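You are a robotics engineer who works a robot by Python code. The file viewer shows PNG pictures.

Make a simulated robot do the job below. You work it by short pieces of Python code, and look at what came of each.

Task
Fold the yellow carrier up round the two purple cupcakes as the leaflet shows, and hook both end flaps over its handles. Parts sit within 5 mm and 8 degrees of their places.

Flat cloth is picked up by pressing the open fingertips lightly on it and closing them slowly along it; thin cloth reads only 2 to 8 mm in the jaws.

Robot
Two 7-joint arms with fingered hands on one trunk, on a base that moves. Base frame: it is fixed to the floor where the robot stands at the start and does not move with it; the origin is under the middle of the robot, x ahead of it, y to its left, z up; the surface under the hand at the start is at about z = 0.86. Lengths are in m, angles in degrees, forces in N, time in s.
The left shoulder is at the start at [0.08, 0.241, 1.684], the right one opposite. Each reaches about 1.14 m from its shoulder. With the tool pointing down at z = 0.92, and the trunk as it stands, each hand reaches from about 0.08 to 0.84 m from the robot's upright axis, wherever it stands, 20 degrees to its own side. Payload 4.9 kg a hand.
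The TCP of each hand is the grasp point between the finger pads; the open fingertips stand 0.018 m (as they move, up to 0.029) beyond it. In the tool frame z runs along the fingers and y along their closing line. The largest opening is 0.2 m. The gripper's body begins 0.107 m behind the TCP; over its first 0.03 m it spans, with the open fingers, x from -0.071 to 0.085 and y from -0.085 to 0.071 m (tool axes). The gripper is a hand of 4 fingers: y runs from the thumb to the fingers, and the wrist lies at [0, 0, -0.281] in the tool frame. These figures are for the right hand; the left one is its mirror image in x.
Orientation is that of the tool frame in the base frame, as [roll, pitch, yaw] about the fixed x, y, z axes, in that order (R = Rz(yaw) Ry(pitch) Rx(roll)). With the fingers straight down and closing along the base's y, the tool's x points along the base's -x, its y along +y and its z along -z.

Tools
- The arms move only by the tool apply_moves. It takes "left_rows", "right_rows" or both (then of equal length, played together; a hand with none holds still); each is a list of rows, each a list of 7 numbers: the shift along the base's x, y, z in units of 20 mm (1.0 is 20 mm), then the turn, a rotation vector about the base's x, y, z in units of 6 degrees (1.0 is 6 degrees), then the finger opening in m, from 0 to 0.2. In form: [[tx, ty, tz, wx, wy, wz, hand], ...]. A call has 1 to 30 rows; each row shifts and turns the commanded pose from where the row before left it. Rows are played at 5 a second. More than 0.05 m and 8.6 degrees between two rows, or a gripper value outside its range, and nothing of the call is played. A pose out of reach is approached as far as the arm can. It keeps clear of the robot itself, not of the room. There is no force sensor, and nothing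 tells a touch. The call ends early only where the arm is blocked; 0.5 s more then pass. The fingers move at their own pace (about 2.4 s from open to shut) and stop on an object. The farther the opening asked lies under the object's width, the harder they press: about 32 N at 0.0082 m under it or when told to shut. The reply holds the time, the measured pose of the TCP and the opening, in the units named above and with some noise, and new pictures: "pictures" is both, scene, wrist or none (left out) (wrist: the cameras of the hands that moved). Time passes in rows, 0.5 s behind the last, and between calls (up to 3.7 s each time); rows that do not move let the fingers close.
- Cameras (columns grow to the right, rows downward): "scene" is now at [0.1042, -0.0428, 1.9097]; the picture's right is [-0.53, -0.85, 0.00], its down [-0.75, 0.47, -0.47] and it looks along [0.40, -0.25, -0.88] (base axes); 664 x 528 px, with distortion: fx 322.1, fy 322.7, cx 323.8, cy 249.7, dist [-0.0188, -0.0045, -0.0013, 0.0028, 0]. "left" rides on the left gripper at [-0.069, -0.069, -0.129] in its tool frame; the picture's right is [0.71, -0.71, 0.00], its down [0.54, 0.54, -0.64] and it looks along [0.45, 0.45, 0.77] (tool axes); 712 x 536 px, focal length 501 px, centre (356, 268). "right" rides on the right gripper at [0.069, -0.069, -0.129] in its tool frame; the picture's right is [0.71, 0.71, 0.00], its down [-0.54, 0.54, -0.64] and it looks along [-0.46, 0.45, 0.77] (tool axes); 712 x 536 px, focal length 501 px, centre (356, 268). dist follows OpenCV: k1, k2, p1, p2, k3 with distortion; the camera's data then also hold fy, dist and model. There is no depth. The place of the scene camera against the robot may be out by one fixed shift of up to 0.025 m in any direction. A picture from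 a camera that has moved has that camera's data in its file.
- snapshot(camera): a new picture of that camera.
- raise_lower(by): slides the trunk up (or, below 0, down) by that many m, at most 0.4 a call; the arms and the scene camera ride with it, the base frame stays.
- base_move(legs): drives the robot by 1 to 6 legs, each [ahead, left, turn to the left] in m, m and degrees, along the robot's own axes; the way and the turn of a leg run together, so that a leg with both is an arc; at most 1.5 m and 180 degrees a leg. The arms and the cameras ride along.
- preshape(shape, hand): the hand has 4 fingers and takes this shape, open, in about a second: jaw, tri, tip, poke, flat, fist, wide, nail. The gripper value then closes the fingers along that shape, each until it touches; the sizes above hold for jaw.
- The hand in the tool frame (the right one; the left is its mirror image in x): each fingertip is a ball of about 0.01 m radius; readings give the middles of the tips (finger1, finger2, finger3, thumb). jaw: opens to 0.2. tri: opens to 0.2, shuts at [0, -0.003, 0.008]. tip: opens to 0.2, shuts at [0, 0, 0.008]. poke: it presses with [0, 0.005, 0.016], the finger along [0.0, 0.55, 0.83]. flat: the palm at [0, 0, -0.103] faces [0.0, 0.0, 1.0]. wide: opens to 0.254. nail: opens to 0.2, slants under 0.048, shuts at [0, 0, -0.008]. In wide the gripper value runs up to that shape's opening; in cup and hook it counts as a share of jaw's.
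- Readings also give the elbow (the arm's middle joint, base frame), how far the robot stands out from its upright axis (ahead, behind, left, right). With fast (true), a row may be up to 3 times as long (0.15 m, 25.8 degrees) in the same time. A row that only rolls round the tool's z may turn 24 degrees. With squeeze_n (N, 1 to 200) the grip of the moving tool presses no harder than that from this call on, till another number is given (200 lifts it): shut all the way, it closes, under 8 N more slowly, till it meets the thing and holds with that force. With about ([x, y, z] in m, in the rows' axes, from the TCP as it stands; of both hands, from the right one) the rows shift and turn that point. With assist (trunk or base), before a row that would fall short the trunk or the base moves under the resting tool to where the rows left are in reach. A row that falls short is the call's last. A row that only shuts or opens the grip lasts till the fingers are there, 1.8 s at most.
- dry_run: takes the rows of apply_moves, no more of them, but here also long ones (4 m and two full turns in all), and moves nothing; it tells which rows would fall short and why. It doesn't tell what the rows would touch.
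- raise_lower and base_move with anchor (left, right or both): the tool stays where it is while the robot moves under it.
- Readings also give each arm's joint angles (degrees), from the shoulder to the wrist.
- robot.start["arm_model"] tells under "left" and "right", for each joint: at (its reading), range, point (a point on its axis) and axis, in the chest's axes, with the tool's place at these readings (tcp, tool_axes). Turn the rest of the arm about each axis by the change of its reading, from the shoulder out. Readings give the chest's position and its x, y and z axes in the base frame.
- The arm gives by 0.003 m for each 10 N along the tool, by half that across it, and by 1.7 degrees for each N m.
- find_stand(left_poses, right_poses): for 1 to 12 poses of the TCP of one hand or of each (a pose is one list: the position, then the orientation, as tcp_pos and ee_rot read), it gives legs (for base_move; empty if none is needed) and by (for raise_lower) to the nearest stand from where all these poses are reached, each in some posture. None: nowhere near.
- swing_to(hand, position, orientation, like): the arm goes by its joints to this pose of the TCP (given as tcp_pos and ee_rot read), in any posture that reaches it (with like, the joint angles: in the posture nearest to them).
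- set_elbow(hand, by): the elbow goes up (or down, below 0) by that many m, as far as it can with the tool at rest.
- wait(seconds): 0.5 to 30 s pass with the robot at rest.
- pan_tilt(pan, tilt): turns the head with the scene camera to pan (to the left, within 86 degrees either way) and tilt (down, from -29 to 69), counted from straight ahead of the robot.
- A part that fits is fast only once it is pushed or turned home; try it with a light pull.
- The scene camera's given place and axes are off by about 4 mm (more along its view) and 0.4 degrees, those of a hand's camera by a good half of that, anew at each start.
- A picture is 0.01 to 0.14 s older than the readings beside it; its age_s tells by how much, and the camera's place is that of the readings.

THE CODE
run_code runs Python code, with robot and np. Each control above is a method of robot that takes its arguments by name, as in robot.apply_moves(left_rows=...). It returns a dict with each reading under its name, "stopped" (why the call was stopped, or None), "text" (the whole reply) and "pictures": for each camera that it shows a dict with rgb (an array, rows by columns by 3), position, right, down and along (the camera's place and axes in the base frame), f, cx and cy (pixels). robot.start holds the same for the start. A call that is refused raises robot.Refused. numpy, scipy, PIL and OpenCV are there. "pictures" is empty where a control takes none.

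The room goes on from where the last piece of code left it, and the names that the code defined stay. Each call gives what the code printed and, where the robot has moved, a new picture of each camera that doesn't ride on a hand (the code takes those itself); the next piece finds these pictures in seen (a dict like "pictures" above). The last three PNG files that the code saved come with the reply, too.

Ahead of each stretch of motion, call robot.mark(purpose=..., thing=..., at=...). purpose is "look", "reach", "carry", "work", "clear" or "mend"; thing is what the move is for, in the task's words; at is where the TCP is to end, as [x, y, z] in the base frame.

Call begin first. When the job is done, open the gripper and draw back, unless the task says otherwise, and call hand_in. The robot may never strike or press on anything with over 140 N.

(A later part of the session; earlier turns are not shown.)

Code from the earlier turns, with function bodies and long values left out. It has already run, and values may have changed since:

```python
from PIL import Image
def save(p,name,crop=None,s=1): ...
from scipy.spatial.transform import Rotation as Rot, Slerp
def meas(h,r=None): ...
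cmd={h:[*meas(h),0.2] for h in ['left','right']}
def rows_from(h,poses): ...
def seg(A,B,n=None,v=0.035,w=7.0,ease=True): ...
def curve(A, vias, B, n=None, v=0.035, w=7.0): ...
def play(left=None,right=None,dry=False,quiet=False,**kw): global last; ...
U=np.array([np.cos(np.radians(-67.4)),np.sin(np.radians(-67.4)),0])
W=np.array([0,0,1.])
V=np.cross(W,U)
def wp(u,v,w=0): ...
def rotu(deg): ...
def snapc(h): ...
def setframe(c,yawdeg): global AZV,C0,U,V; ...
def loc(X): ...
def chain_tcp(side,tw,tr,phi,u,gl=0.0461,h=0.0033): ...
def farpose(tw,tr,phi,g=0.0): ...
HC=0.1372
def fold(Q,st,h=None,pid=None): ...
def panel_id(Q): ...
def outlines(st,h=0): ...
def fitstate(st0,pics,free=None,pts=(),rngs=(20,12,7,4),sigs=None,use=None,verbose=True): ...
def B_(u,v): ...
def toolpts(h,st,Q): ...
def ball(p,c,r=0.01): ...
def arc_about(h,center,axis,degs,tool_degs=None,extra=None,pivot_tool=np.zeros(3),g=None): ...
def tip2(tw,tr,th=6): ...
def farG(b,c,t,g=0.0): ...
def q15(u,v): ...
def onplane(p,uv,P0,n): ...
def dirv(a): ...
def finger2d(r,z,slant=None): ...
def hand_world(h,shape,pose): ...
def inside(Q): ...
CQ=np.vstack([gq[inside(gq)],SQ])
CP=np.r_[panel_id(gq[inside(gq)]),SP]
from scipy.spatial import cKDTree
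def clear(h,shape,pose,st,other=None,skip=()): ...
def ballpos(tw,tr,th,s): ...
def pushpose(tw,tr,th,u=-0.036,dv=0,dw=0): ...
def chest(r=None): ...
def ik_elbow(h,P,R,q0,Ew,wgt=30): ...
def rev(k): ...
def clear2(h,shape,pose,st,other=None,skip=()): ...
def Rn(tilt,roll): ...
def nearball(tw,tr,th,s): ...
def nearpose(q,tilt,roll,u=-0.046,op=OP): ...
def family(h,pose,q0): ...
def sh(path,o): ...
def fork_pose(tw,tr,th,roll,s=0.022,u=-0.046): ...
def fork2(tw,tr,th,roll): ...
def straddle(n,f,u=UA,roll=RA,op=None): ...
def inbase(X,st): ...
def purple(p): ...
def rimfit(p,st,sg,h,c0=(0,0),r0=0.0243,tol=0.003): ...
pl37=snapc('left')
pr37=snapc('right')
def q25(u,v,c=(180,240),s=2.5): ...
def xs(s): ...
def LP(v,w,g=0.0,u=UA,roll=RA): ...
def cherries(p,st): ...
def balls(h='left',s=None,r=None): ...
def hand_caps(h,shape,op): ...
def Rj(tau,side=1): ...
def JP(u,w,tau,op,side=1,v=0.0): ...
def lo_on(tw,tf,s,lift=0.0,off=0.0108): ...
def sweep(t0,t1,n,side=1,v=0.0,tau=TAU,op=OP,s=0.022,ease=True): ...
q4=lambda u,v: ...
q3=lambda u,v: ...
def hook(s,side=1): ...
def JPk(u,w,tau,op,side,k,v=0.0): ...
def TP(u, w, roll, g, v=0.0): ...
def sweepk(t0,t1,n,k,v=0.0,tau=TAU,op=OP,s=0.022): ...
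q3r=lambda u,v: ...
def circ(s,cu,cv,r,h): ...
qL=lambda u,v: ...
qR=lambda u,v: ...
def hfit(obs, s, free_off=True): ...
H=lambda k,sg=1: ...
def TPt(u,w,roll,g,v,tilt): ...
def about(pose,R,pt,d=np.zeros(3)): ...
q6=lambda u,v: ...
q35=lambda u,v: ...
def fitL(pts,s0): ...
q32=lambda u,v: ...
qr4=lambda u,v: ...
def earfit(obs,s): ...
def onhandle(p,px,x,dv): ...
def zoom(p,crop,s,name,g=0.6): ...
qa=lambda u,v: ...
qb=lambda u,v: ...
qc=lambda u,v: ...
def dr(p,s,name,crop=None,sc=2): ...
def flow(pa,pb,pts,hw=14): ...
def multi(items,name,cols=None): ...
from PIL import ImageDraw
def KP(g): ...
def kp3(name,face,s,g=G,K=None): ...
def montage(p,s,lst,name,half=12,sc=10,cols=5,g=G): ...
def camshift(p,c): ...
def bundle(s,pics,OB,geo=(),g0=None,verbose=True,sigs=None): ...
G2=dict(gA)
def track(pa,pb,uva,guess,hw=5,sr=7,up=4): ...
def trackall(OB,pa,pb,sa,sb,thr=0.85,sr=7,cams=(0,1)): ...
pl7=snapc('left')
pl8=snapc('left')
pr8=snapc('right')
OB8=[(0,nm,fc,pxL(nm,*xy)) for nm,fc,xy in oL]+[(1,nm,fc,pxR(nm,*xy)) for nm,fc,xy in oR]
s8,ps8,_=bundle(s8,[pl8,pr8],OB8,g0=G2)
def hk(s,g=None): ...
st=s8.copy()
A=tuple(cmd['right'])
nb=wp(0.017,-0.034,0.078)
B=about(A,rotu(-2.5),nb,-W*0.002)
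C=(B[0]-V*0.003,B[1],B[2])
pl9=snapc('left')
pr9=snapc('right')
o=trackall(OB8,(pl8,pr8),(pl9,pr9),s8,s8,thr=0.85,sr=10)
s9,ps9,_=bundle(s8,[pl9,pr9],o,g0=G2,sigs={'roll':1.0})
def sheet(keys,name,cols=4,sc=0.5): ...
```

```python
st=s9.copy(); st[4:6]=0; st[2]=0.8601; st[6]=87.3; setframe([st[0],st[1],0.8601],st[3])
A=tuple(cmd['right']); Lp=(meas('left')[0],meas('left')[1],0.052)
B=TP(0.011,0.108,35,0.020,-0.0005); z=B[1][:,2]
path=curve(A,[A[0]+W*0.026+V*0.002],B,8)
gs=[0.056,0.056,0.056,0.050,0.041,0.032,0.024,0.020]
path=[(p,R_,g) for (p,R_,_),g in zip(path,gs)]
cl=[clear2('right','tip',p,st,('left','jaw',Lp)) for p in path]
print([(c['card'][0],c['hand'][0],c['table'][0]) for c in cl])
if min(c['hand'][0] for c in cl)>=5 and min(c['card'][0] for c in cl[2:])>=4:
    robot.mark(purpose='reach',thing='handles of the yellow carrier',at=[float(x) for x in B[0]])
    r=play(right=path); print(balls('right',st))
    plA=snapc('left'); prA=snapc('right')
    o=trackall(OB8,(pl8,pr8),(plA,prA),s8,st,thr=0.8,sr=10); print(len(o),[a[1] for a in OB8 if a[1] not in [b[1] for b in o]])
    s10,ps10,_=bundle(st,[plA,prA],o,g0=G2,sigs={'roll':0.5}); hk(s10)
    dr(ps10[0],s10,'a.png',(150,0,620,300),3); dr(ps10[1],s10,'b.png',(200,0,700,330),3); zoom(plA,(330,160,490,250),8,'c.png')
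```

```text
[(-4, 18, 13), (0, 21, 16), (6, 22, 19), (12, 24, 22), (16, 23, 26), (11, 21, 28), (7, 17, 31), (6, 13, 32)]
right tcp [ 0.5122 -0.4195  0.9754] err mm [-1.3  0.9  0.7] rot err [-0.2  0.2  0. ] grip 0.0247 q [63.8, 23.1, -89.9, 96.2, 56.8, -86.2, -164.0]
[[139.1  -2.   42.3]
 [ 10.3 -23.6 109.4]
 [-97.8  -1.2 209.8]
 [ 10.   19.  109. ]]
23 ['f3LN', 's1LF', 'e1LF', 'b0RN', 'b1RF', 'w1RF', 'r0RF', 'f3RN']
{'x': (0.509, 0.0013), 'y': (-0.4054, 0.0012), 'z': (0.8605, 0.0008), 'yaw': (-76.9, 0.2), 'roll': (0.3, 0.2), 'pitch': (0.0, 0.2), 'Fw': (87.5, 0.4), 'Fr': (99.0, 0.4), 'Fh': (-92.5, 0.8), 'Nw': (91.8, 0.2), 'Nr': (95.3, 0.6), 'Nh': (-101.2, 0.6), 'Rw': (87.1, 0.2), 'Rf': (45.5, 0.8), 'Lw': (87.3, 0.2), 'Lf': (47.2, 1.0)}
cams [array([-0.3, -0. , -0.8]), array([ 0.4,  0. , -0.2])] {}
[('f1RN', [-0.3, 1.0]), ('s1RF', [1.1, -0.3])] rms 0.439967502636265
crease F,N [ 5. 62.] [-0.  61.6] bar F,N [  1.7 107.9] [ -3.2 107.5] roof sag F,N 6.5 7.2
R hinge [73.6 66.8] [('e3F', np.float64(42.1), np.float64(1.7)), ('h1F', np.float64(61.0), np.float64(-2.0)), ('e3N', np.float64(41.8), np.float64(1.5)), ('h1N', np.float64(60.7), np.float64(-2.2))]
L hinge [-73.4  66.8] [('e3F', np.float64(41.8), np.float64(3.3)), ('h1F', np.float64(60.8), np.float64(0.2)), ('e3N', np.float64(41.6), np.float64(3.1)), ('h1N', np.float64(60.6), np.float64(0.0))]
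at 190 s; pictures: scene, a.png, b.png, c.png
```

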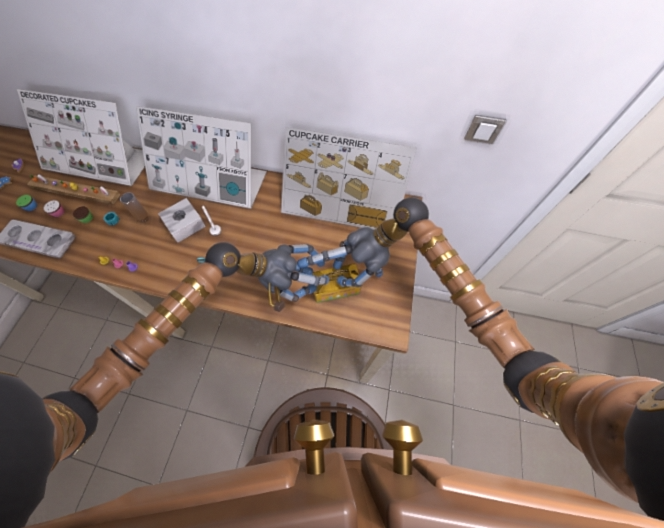

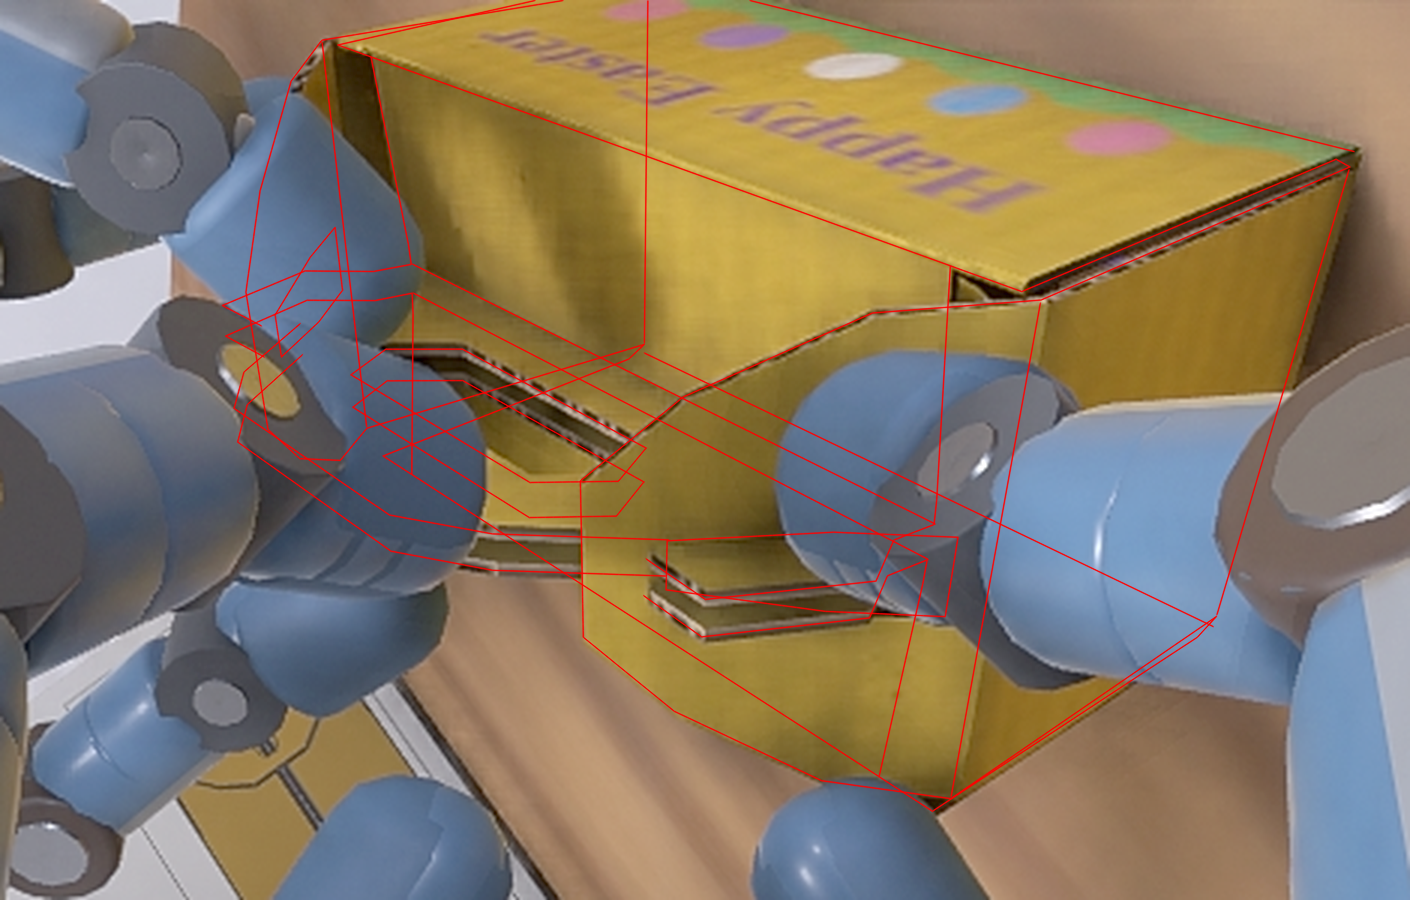

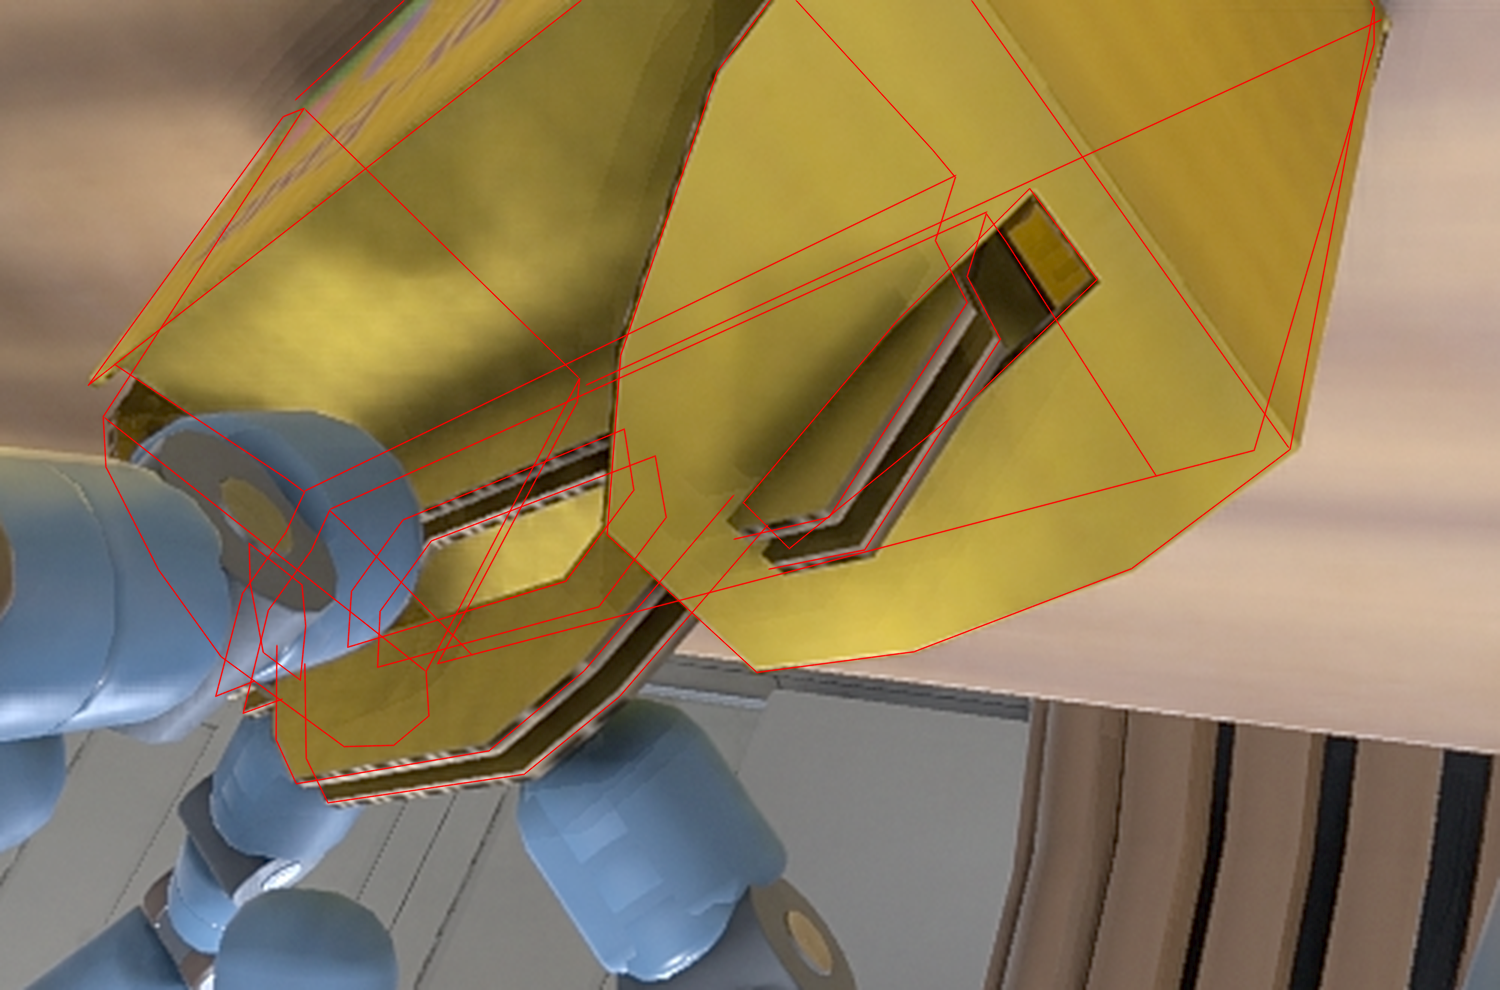

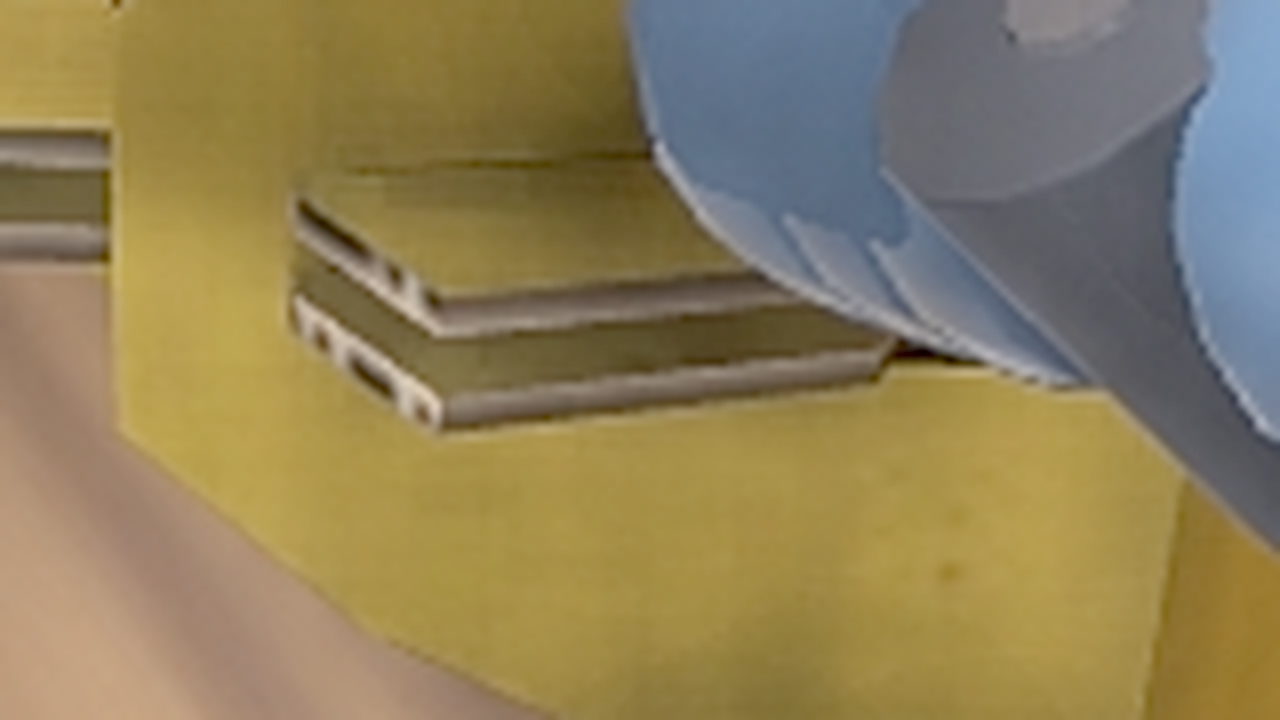

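```python
A=tuple(cmd['right']); P1=A[0]-V*0.0008-W*0.001
robot.mark(purpose='work',thing='handles of the yellow carrier',at=[float(x) for x in P1+W*0.005])
B=(P1,A[1],0.0); C=(P1+W*0.005,A[1],0.0)
r=play(right=[(P1,A[1],0.012),(P1,A[1],0.006),B,B]+seg(B,C,4)); print(balls('right',st))
plB=snapc('left'); prB=snapc('right')
sg=s10.copy(); sg[2]+=0.003
OBA=trackall(OB8,(pl8,pr8),(plA,prA),s8,s10,thr=0.7,sr=4)
o=trackall(OBA,(plA,prA),(plB,prB),s10,sg,thr=0.8,sr=10); print(len(o),[a[1] for a in OBA if a[1] not in [b[1] for b in o]])
s11,ps11,_=bundle(sg,[plB,prB],o,g0=G2,sigs={'roll':2,'pitch':3,'z':0.005}); hk(s11)
dr(ps11[0],s11,'a.png',(150,0,620,300),3); dr(ps11[1],s11,'b.png',(200,0,700,330),3); zoom(plB,(330,160,490,250),8,'c.png')
```

```text
right tcp [ 0.5119 -0.4184  0.9787] err mm [-0.8  2.2  0. ] rot err [-0.3  0.3  0.1] grip 0.0107 q [63.9, 23.2, -90.0, 96.8, 56.8, -86.6, -163.6]
[[116.3  -2.3  44.7]
 [ 11.1  -9.4 116.8]
 [-85.8  -1.3 178.5]
 [  9.6   8.2 114.6]]
12 ['w1LN', 'f3LN', 'f3LF', 'e2LN', 'e2LF', 'o1RN', 'f3RF', 'e2RN', 'e1RN', 'h2RF', 'h2LF', 'h2LN']
{'x': (0.5077, 0.0014), 'y': (-0.4053, 0.0016), 'z': (0.8679, 0.0014), 'yaw': (-75.4, 0.4), 'roll': (-0.3, 0.4), 'pitch': (2.0, 0.5), 'Fw': (86.8, 0.7), 'Fr': (95.4, 1.6), 'Fh': (-89.2, 2.3), 'Nw': (92.6, 0.3), 'Nr': (95.2, 10.0), 'Nh': (-101.2, 10.0), 'Rw': (88.8, 0.8), 'Rf': (47.8, 1.6), 'Lw': (87.0, 0.3), 'Lf': (45.5, 3.1)}
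cams [array([ 0.7, -1.7,  0.8]), array([-0.7,  1.7, -1.2])] {}
[('w0LN', [1.1, 1.5]), ('b0LN', [-1.7, -4.1])] rms 1.0161931219191487
crease F,N [ 5.7 64.6] [ 0.8 61.2] bar F,N [  3.3 110.5] [ -1.8 107.1] roof sag F,N 2.2 7.9
R hinge [71.6 66.9] [('e3F', np.float64(42.1), np.float64(8.0)), ('h1F', np.float64(61.2), np.float64(5.6)), ('e3N', np.float64(39.7), np.float64(5.5)), ('h1N', np.float64(58.9), np.float64(3.2))]
L hinge [-73.7  66.8] [('e3F', np.float64(44.0), np.float64(3.5)), ('h1F', np.float64(62.9), np.float64(-0.2)), ('e3N', np.float64(41.5), np.float64(1.2)), ('h1N', np.float64(60.4), np.float64(-2.5))]
at 193 s; pictures: scene, a.png, b.png, c.png
```

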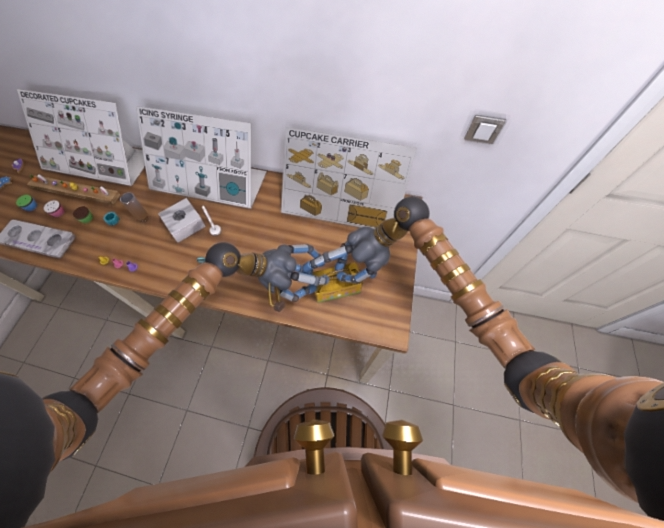

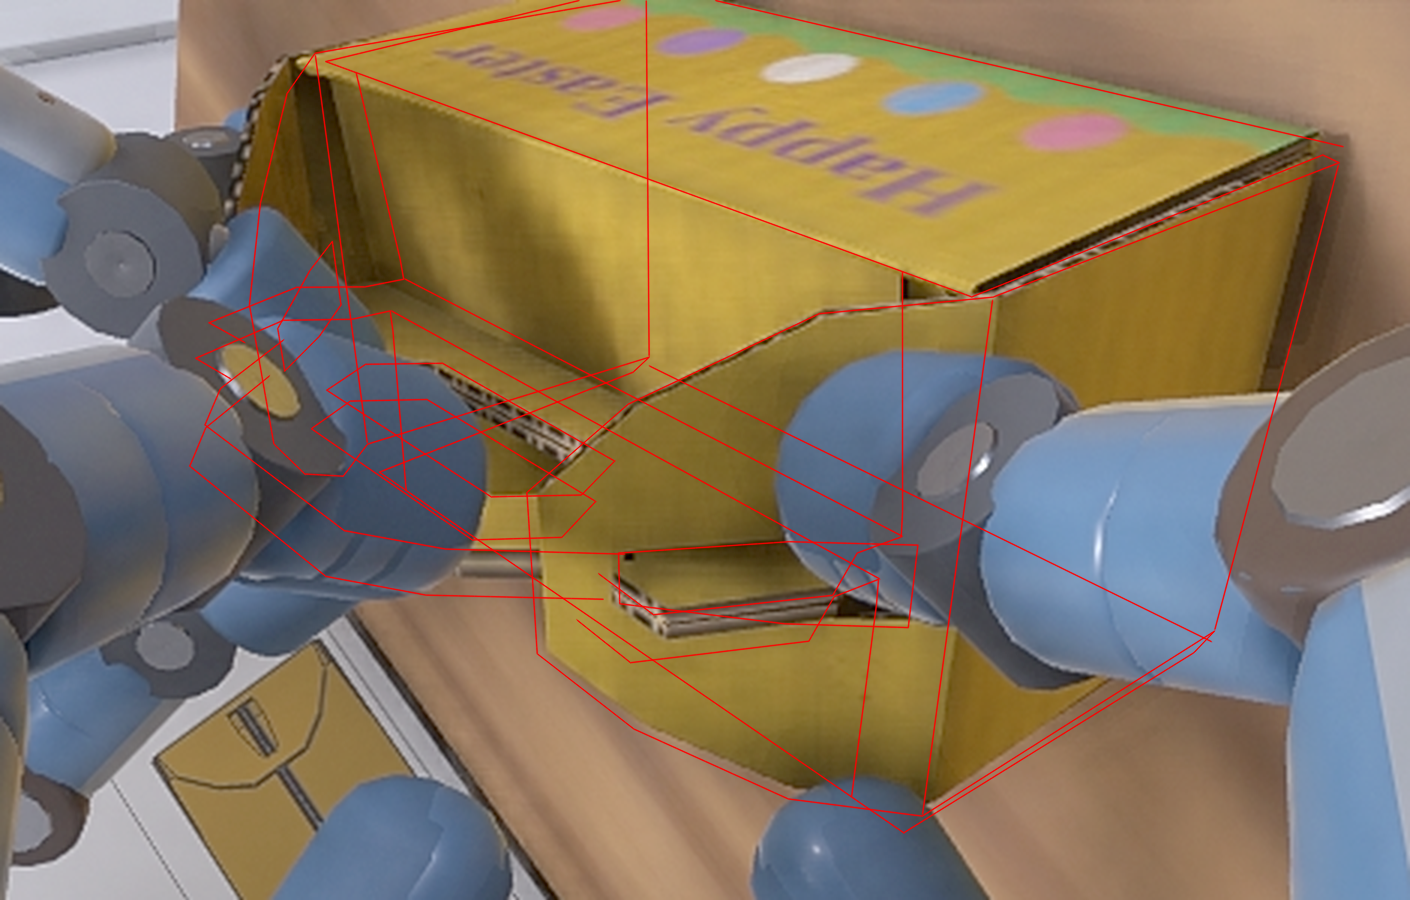

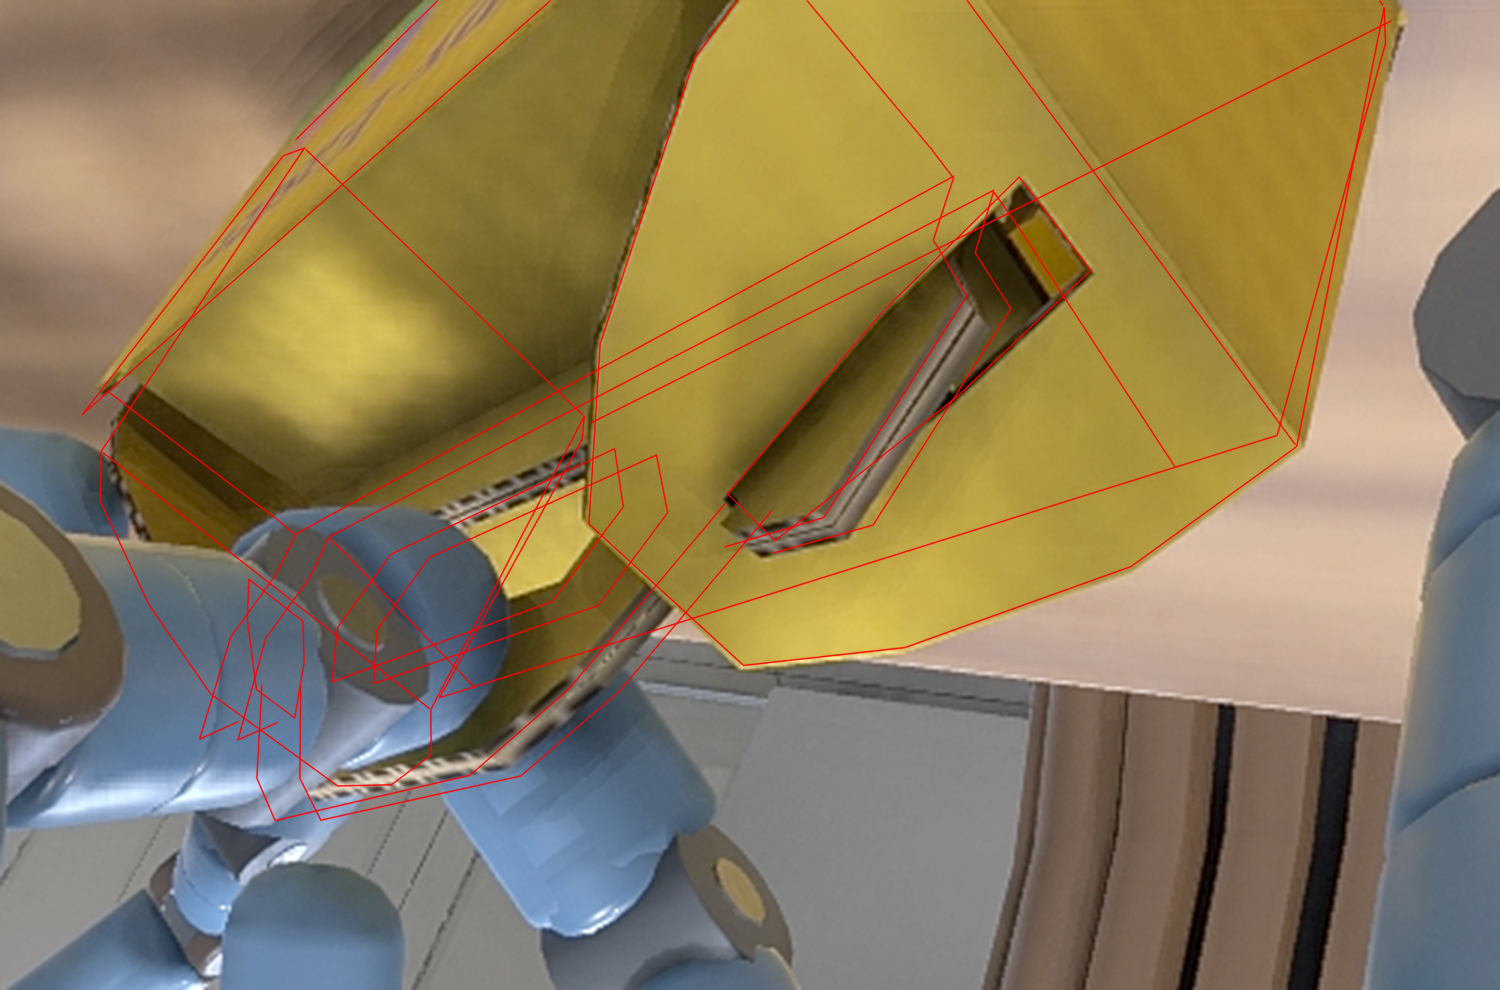

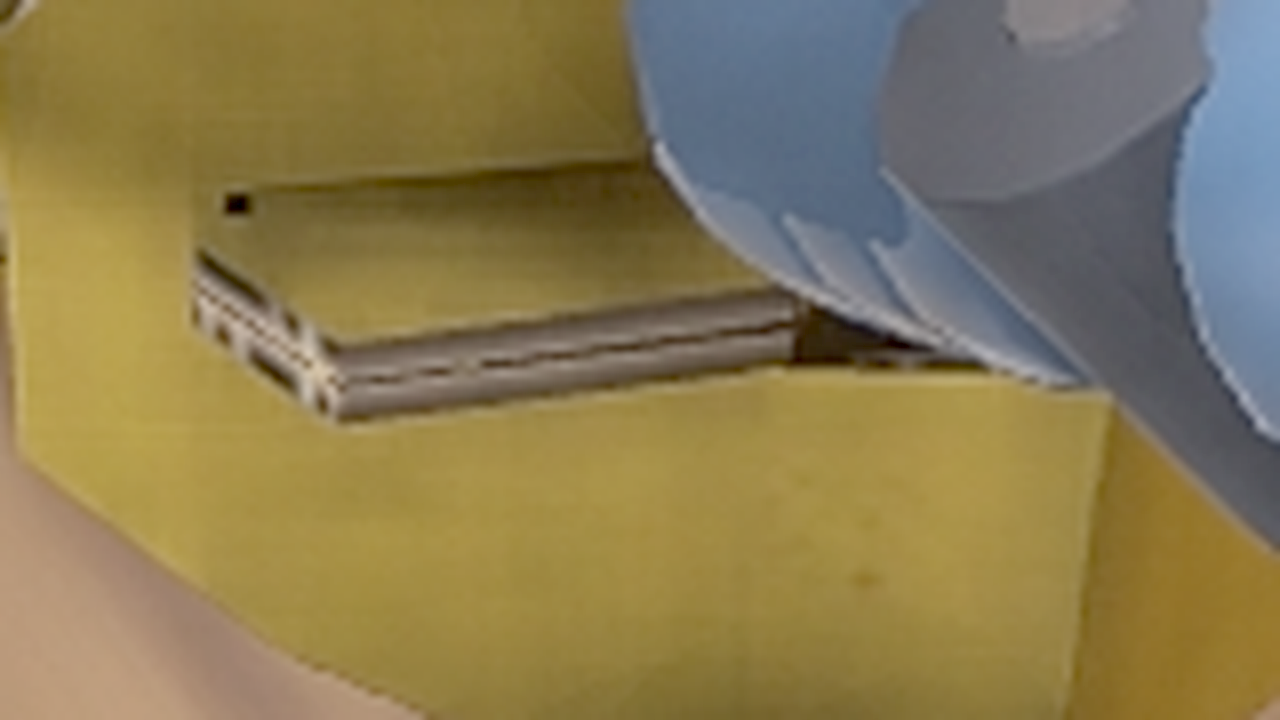

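```python
sg=s10.copy(); sg[:6]=[0.5105,-0.407,0.868,-75.5,-1,1]; sg[6]=88.3; sg[9]=93
LL=[('w0LN',-1),('w1LN',-1),('r0LN',-1),('w1RN',-1),('r0RN',-1),('r1RN',-1),('f3LN',-1),('f3LF',-1),('f1LN',-1),('b1LN',-1),('s3LN',-1),('e2LN',-1),('e2LF',-1),('e1LN',-1),('b0LN',-1)]
pxL=montage(plB,sg,LL,'a.png',g=G2,half=15,sc=9)
RL=[('b0RN',-1),('b1RN',-1),('w1LF',-1),('r0LF',-1),('f1RN',-1),('f2RN',-1),('f3RN',-1),('f3RF',-1),('f1RF',-1),('s1RF',-1),('s1RN',-1),('e2RF',-1),('e2RN',-1),('e1RF',-1),('h2RF',-1)]
pxR=montage(prB,sg,RL,'b.png',g=G2,half=15,sc=9)
```

```text
at 193 s; pictures: a.png, b.png
```

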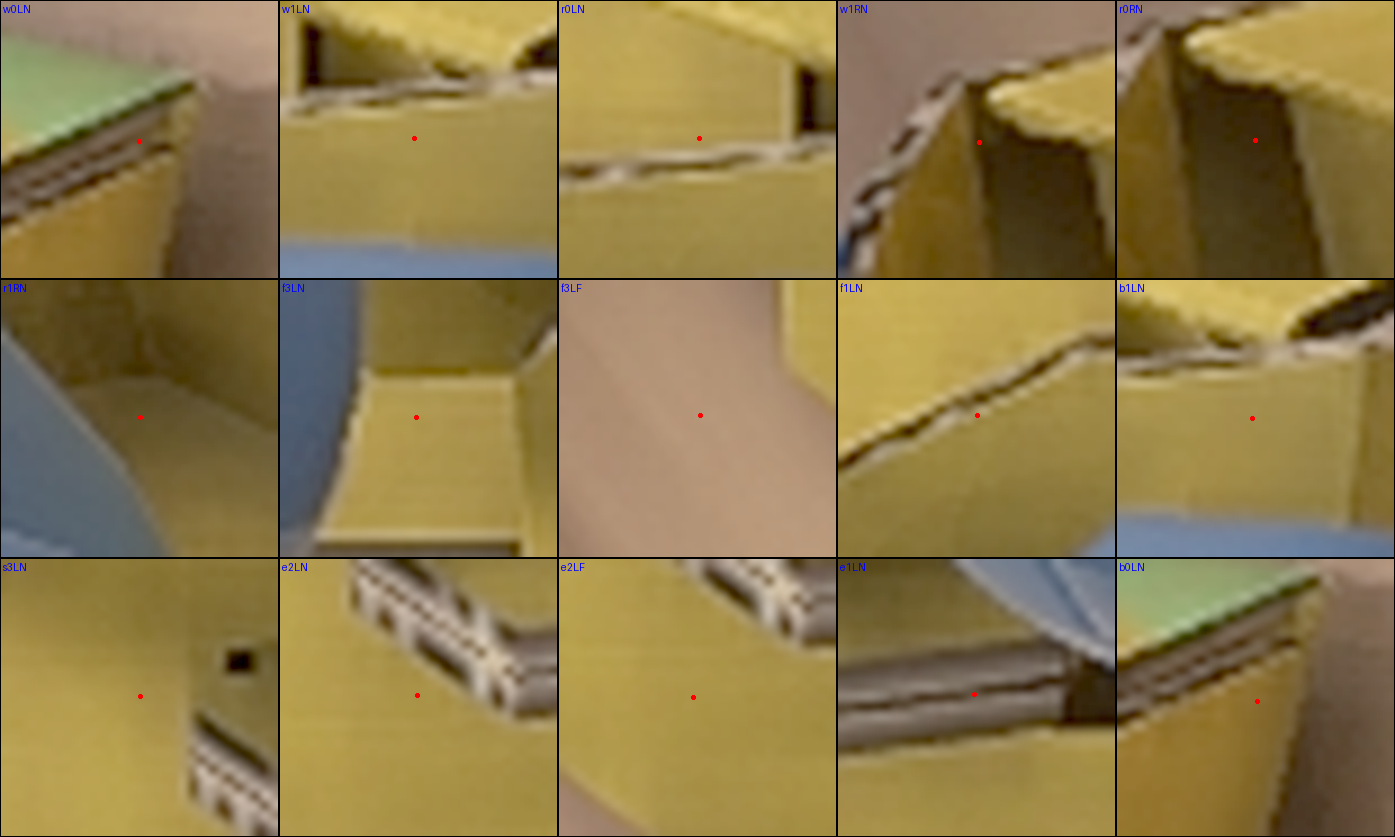

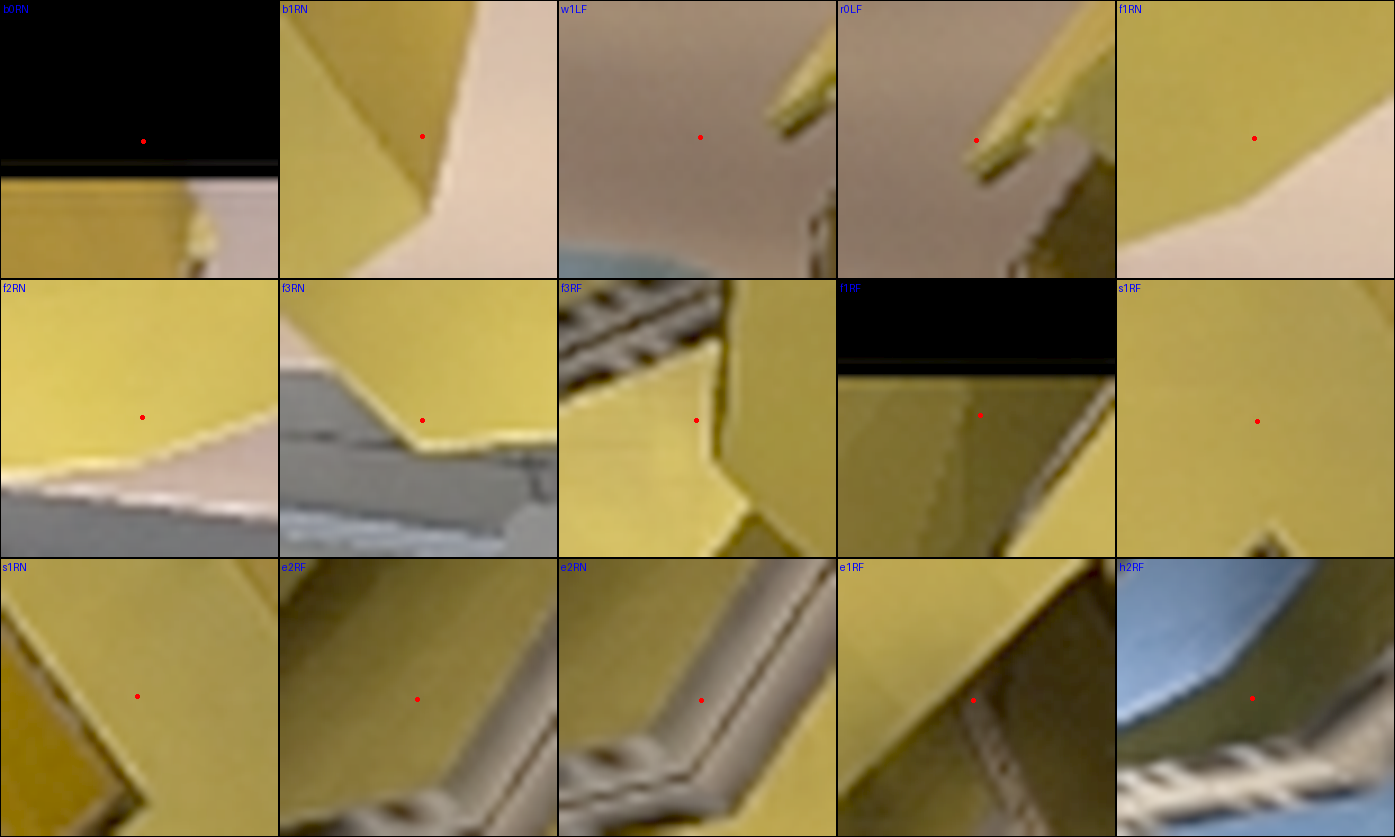

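```python
oL=[('w0LN',-1,(195,78)),('w1LN',-1,(522,50)),('r0LN',-1,(797,60)),('w1RN',-1,(985,94)),('r0RN',-1,(1283,85)),('r1RN',-1,(145,372)),('f3LN',-1,(518,378)),('f3LF',-1,(783,365)),('f1LN',-1,(1085,356)),('b1LN',-1,(1362,358)),('e2LN',-1,(516,635)),('e2LF',-1,(798,646)),('e1LN',-1,(1066,636)),('b0LN',-1,(1308,644))]
oR=[('b0RN',-1,(197,205)),('b1RN',-1,(430,212)),('w1LF',-1,(768,120)),('f1RN',-1,(1243,203)),('f3RN',-1,(420,453)),('f3RF',-1,(720,465)),('s1RF',-1,(1271,530)),('s1RN',-1,(148,802)),('e2RF',-1,(440,788)),('e2RN',-1,(733,815)),('e1RF',-1,(997,785)),('h2RF',-1,(1290,738))]
OBB=[(0,nm,fc,pxL(nm,*xy)) for nm,fc,xy in oL]+[(1,nm,fc,pxR(nm,*xy)) for nm,fc,xy in oR]
s11,ps11,_=bundle(sg,[plB,prB],OBB,g0=G2,sigs={'roll':3,'pitch':3,'z':0.005}); hk(s11); print(balls('right',s11))
dr(ps11[0],s11,'a.png',(150,0,620,300),3); dr(ps11[1],s11,'b.png',(200,0,700,330),3)
```

```text
{'x': (0.5085, 0.0013), 'y': (-0.4083, 0.0012), 'z': (0.8661, 0.0011), 'yaw': (-75.7, 0.2), 'roll': (-1.1, 0.2), 'pitch': (-0.4, 0.2), 'Fw': (87.9, 0.3), 'Fr': (99.2, 0.4), 'Fh': (-91.5, 0.6), 'Nw': (92.3, 0.2), 'Nr': (95.1, 0.4), 'Nh': (-100.2, 0.5), 'Rw': (87.3, 0.2), 'Rf': (47.2, 0.6), 'Lw': (87.3, 0.2), 'Lf': (47.4, 0.8)}
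cams [array([-0.4, -0.1,  0.4]), array([ 0.5,  0.2, -0.3])] {}
[('r0RN', [-1.1, 0.2]), ('b1RN', [-0.6, 1.1])] rms 0.4567999423938914
crease F,N [ 4.6 61.7] [ 0.5 61.5] bar F,N [  0.1 107.5] [ -1.9 107.5] roof sag F,N 7.1 7.3
R hinge [73.3 66.8] [('e3F', np.float64(41.5), np.float64(3.1)), ('h1F', np.float64(60.5), np.float64(0.0)), ('e3N', np.float64(41.4), np.float64(3.1)), ('h1N', np.float64(60.5), np.float64(0.1))]
L hinge [-73.3  66.8] [('e3F', np.float64(41.4), np.float64(3.3)), ('h1F', np.float64(60.5), np.float64(0.3)), ('e3N', np.float64(41.4), np.float64(3.2)), ('h1N', np.float64(60.5), np.float64(0.3))]
[[113.9  -2.2  37.8]
 [  9.2  -9.  110.7]
 [-87.   -0.6 173.3]
 [  8.    8.6 108.8]]
at 193 s; pictures: a.png, b.png
```

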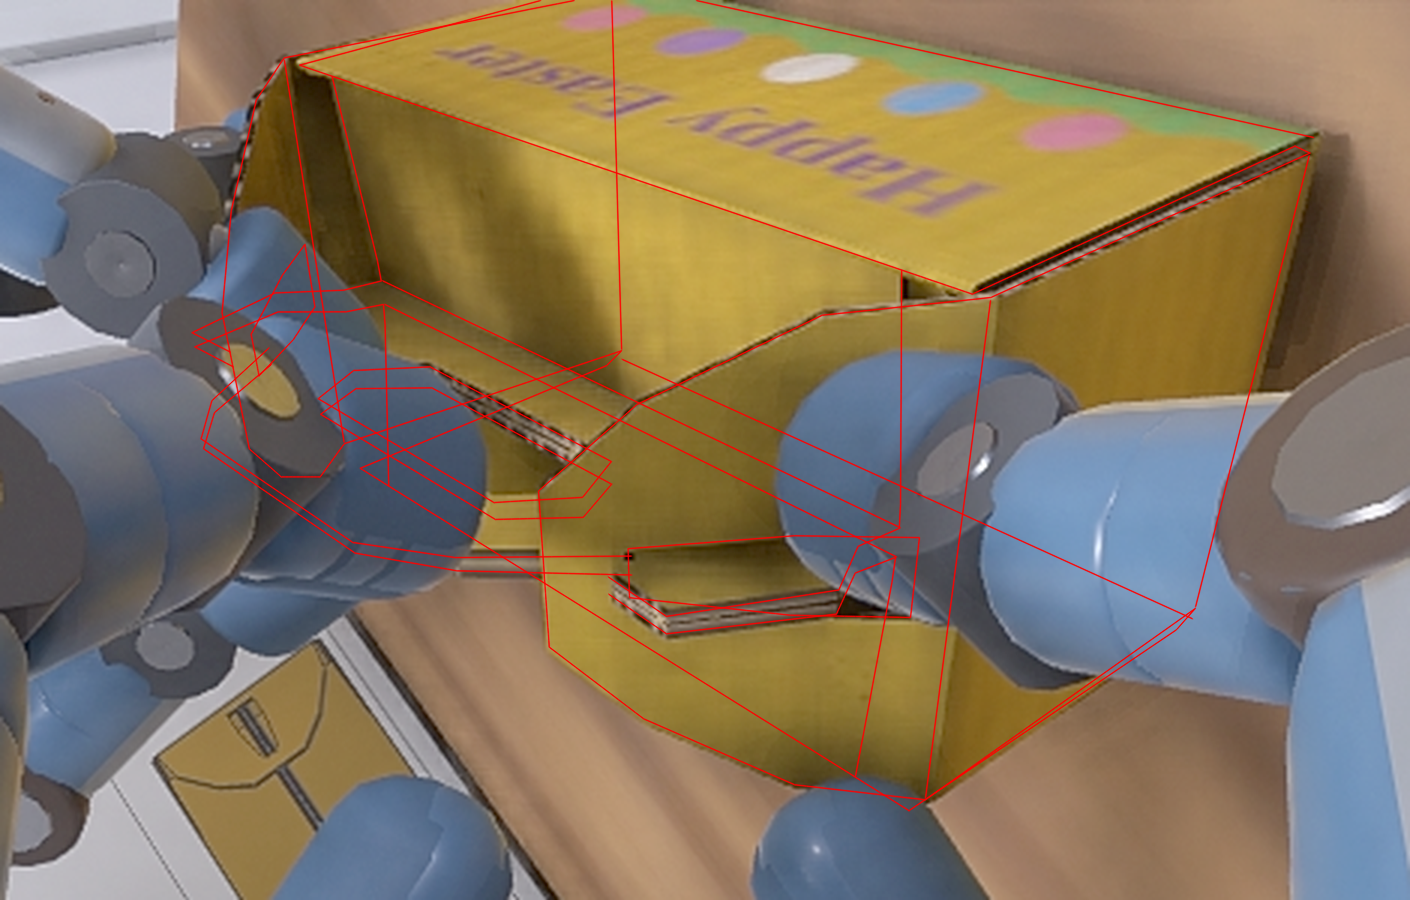

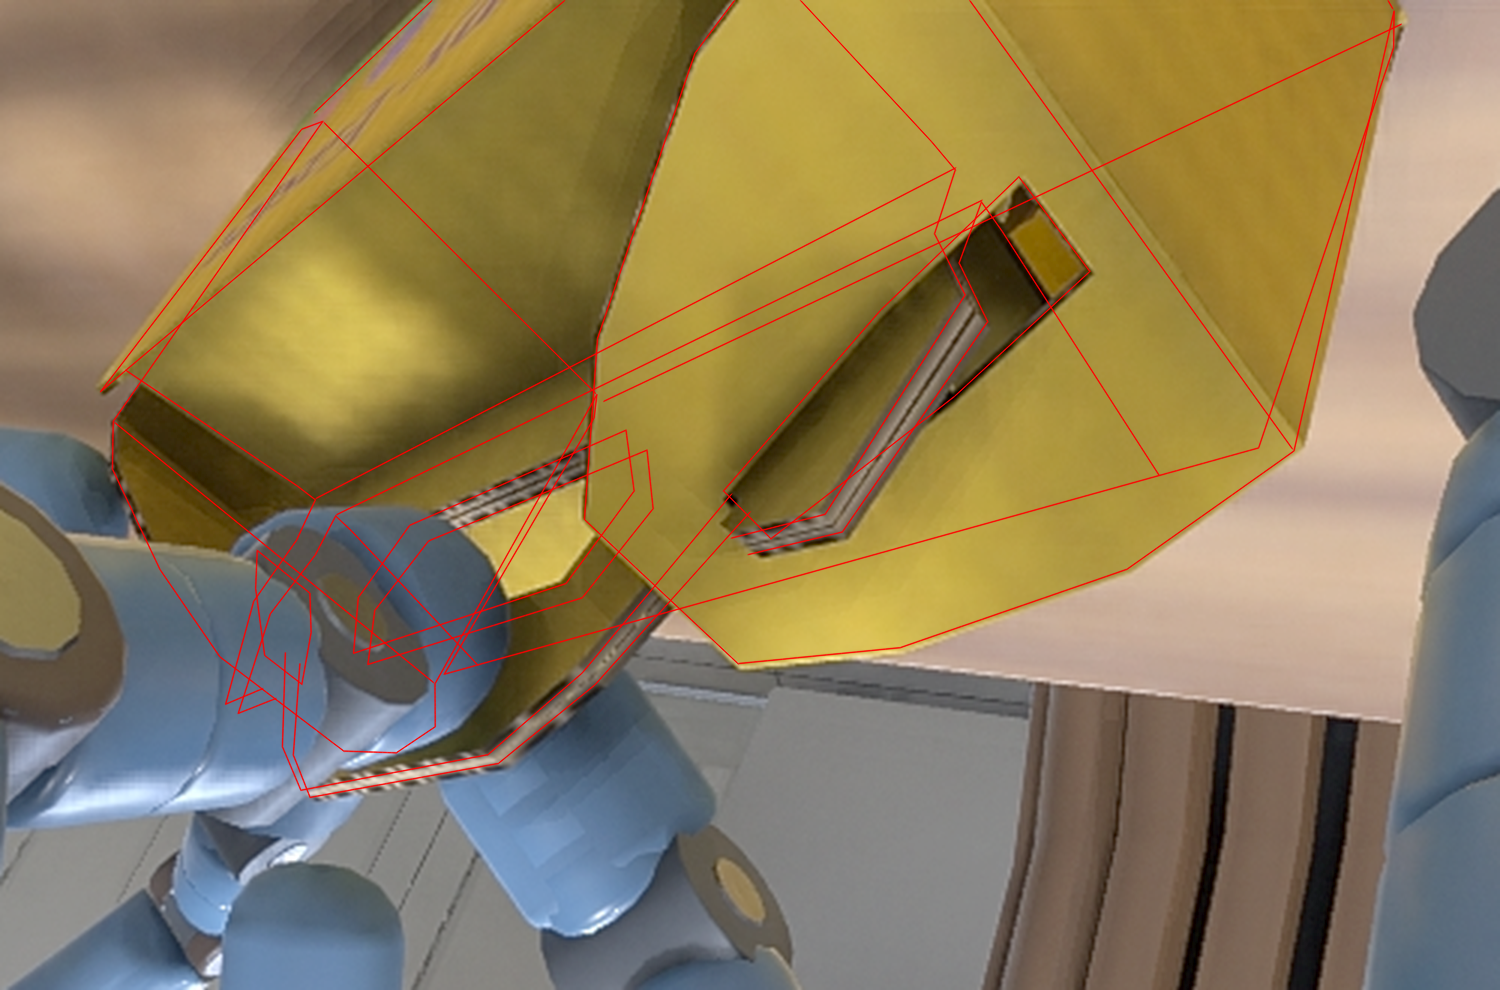

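```python
st=s11.copy(); st[4:6]=0; st[2]=0.8601
# where the box will stand once lowered: keep the bar where it is
barw=fold(np.array([[0,HC+0.046],[0,-HC-0.046]]),s11)[0].mean(0); bar0=fold(np.array([[0,HC+0.046],[0,-HC-0.046]]),st)[0].mean(0); print((barw-bar0)*1000)
st[:2]+=(barw-bar0)[:2]*0.5
setframe([st[0],st[1],0.8601],st[3])
Rm=meas('right'); Rq=(Rm[0]-W*0.006,Rm[1],0.0)
Cw=fold(CQ,st,0,CP)[0]; fl=np.isin(CP,[9,10]); TF=cKDTree(Cw[fl])
for tau in (55,60,65,70,75):
  for u_ in (0.034,0.028,0.022):
    B=JPk(u_,0.078,tau,0.088,-1,3,0.002)
    X,rad,idn=hand_world('left','jaw',B); d=TF.query(X)[0]-rad-0.00075
    c=clear2('left','jaw',B,st,('right','tipc',Rq))
    print(tau,u_,'flap',round(d.min()*1000),idn[d.argmin()],c['card'],c['hand'],c['table'])
X,rad,idn=hand_world('right','tipc',Rq); print((inbase(X[np.isin(idn,[3,13,23,33])],st)*1000).round(0)); print(balls('right',st))
```

```text
[1.7368 1.3136 5.9542]
55 0.034 flap 3 31 (1, 23, 'Froof') (-6, 3, 11) (69, 23)
55 0.028 flap 5 31 (1, 23, 'Froof') (-10, 3, 11) (69, 23)
55 0.022 flap 7 31 (1, 23, 'Froof') (-15, 3, 11) (69, 23)
60 0.034 flap 3 31 (1, 23, 'Froof') (1, 3, 11) (69, 23)
60 0.028 flap 5 31 (1, 23, 'Froof') (-4, 3, 11) (69, 23)
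60 0.022 flap 6 31 (1, 23, 'Froof') (-9, 3, 11) (69, 23)
65 0.034 flap 2 31 (1, 23, 'Froof') (7, 3, 11) (67, 21)
65 0.028 flap 4 31 (1, 23, 'Froof') (2, 3, 11) (67, 21)
65 0.022 flap 6 31 (1, 23, 'Froof') (-2, 3, 11) (67, 21)
70 0.034 flap 2 31 (1, 23, 'Froof') (14, 3, 11) (65, 21)
70 0.028 flap 4 31 (1, 23, 'Froof') (9, 3, 11) (65, 21)
70 0.022 flap 6 31 (1, 23, 'Froof') (4, 3, 11) (65, 21)
75 0.034 flap 3 31 (1, 22, 'Froof') (20, 3, 11) (61, 20)
75 0.028 flap 4 31 (1, 22, 'Froof') (15, 3, 11) (61, 20)
75 0.022 flap 6 31 (1, 22, 'Froof') (10, 3, 11) (61, 20)
[[103.  -2.  41.]
 [  9.  -9. 110.]
 [-88.   2. 174.]
 [  9.   9. 110.]]
[[114.   -2.5  44.7]
 [  8.8  -8.  116.8]
 [-88.    1.6 178.5]
 [  7.6   9.6 114.6]]
at 193 s; pictures: none, as the robot has not moved
```

```python
AL=tuple(cmd['left']); AR=tuple(cmd['right']); BR=(AR[0]-W*0.0062,AR[1],0.0)
b=balls('left',st); print(b); eL=meas('left')[0]-AL[0]; print('left err uvw',(np.array([eL@U,eL@V,eL[2]])*1000).round(1))
# start pose in JPk terms
lo=AL[0]+AL[1][:,2]*0.008+Rj(50,-1)[1]*(0.036/np.sqrt(2)); lo=loc(lo); print(lo)
def bez(C,s):
    c=[np.array(x,float) for x in C]
    while len(c)>1: c=[(1-s)*a+s*b for a,b in zip(c[:-1],c[1:])]
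    return c[0]
n=12; pathL=[]
for i in range(1,n+1):
    s=i/n; s=0.6*s+0.4*(3*s*s-2*s**3)
    q=bez([(-lo[0],lo[2]),(0.070,0.104),(0.040,0.112),(0.027,0.100),(0.026,0.083)],s)
    op=min(0.088,0.052+0.012*i); tau=50+22*min(1,s*1.25); v=lo[1]+(0.003-lo[1])*min(1,2*s)
    P,R_,g=JPk(q[0],q[1],tau,op,-1,3,v)
    dR=Rot.from_matrix(AL[1]@JPk(0,0,50,0.052,-1,3)[1].T).as_rotvec()*max(0,1-2*s)
    pathL.append((P,Rot.from_rotvec(dR).as_matrix()@R_,g))
pathR=seg(AR,BR,4)+[BR]*(n-4)
for pL_,pR_ in zip(pathL,pathR):
    X,rad,idn=hand_world('left','jaw',pL_); d=TF.query(X)[0]-rad-0.00075; c=clear2('left','jaw',pL_,st,('right','tipc',pR_))
    print((inbase(X[idn==33],st)*1000).round(0),'flap',round(d.min()*1000),c['card'],c['hand'],c['leaf'])
r=robot.dry_run(left_rows=rows_from('left',pathL),right_rows=rows_from('right',pathR)); print(r['text'])
```

```text
[[-46.2 -19.1 133.7]
 [-44.7  29.8 133.4]
 [-76.1  31.3  94.6]
 [-78.3 -19.4  95.1]]
left err uvw [-2.1 -0.7  2.9]
[-0.0756  0.0063  0.0925]
[[-75. -23.  95.]] flap 9 (9, 23, 'Lflap') (23, 1, 21) 252
[[-71. -28.  98.]] flap 9 (9, 33, 'Lflap') (24, 1, 21) 250
[[-66. -33. 101.]] flap 9 (9, 33, 'Lflap') (25, 1, 21) 246
[[-60. -34. 103.]] flap 7 (7, 33, 'Lflap') (25, 1, 21) 245
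[[-53. -34. 104.]] flap 6 (6, 33, 'Lflap') (26, 1, 21) 244
[[-46. -35. 104.]] flap 6 (6, 33, 'Lflap') (27, 1, 21) 241
[[-39. -35. 102.]] flap 7 (7, 33, 'Lflap') (27, 1, 20) 238
[[-34. -35.  99.]] flap 7 (7, 32, 'Lflap') (28, 50, 23) 233
[[-30. -35.  96.]] flap 6 (6, 31, 'Lflap') (26, 3, 11) 230
[[-28. -35.  91.]] flap 5 (5, 31, 'Lflap') (21, 3, 11) 226
[[-26. -35.  87.]] flap 4 (4, 31, 'Lflap') (18, 3, 11) 224
[[-26. -35.  83.]] flap 4 (4, 31, 'Lflap') (15, 3, 11) 222
every row is in reach
left fingertips at the last pose, as now bent (base frame): [[0.486, -0.406, 1.004], [0.534, -0.394, 1.004], [0.531, -0.379, 0.956], [0.481, -0.391, 0.956]]
right fingertips at the last pose, as now bent (base frame): [[0.535, -0.519, 0.898], [0.503, -0.419, 0.969], [0.488, -0.323, 1.034], [0.519, -0.414, 0.968]]
at 193 s; pictures: scene
```

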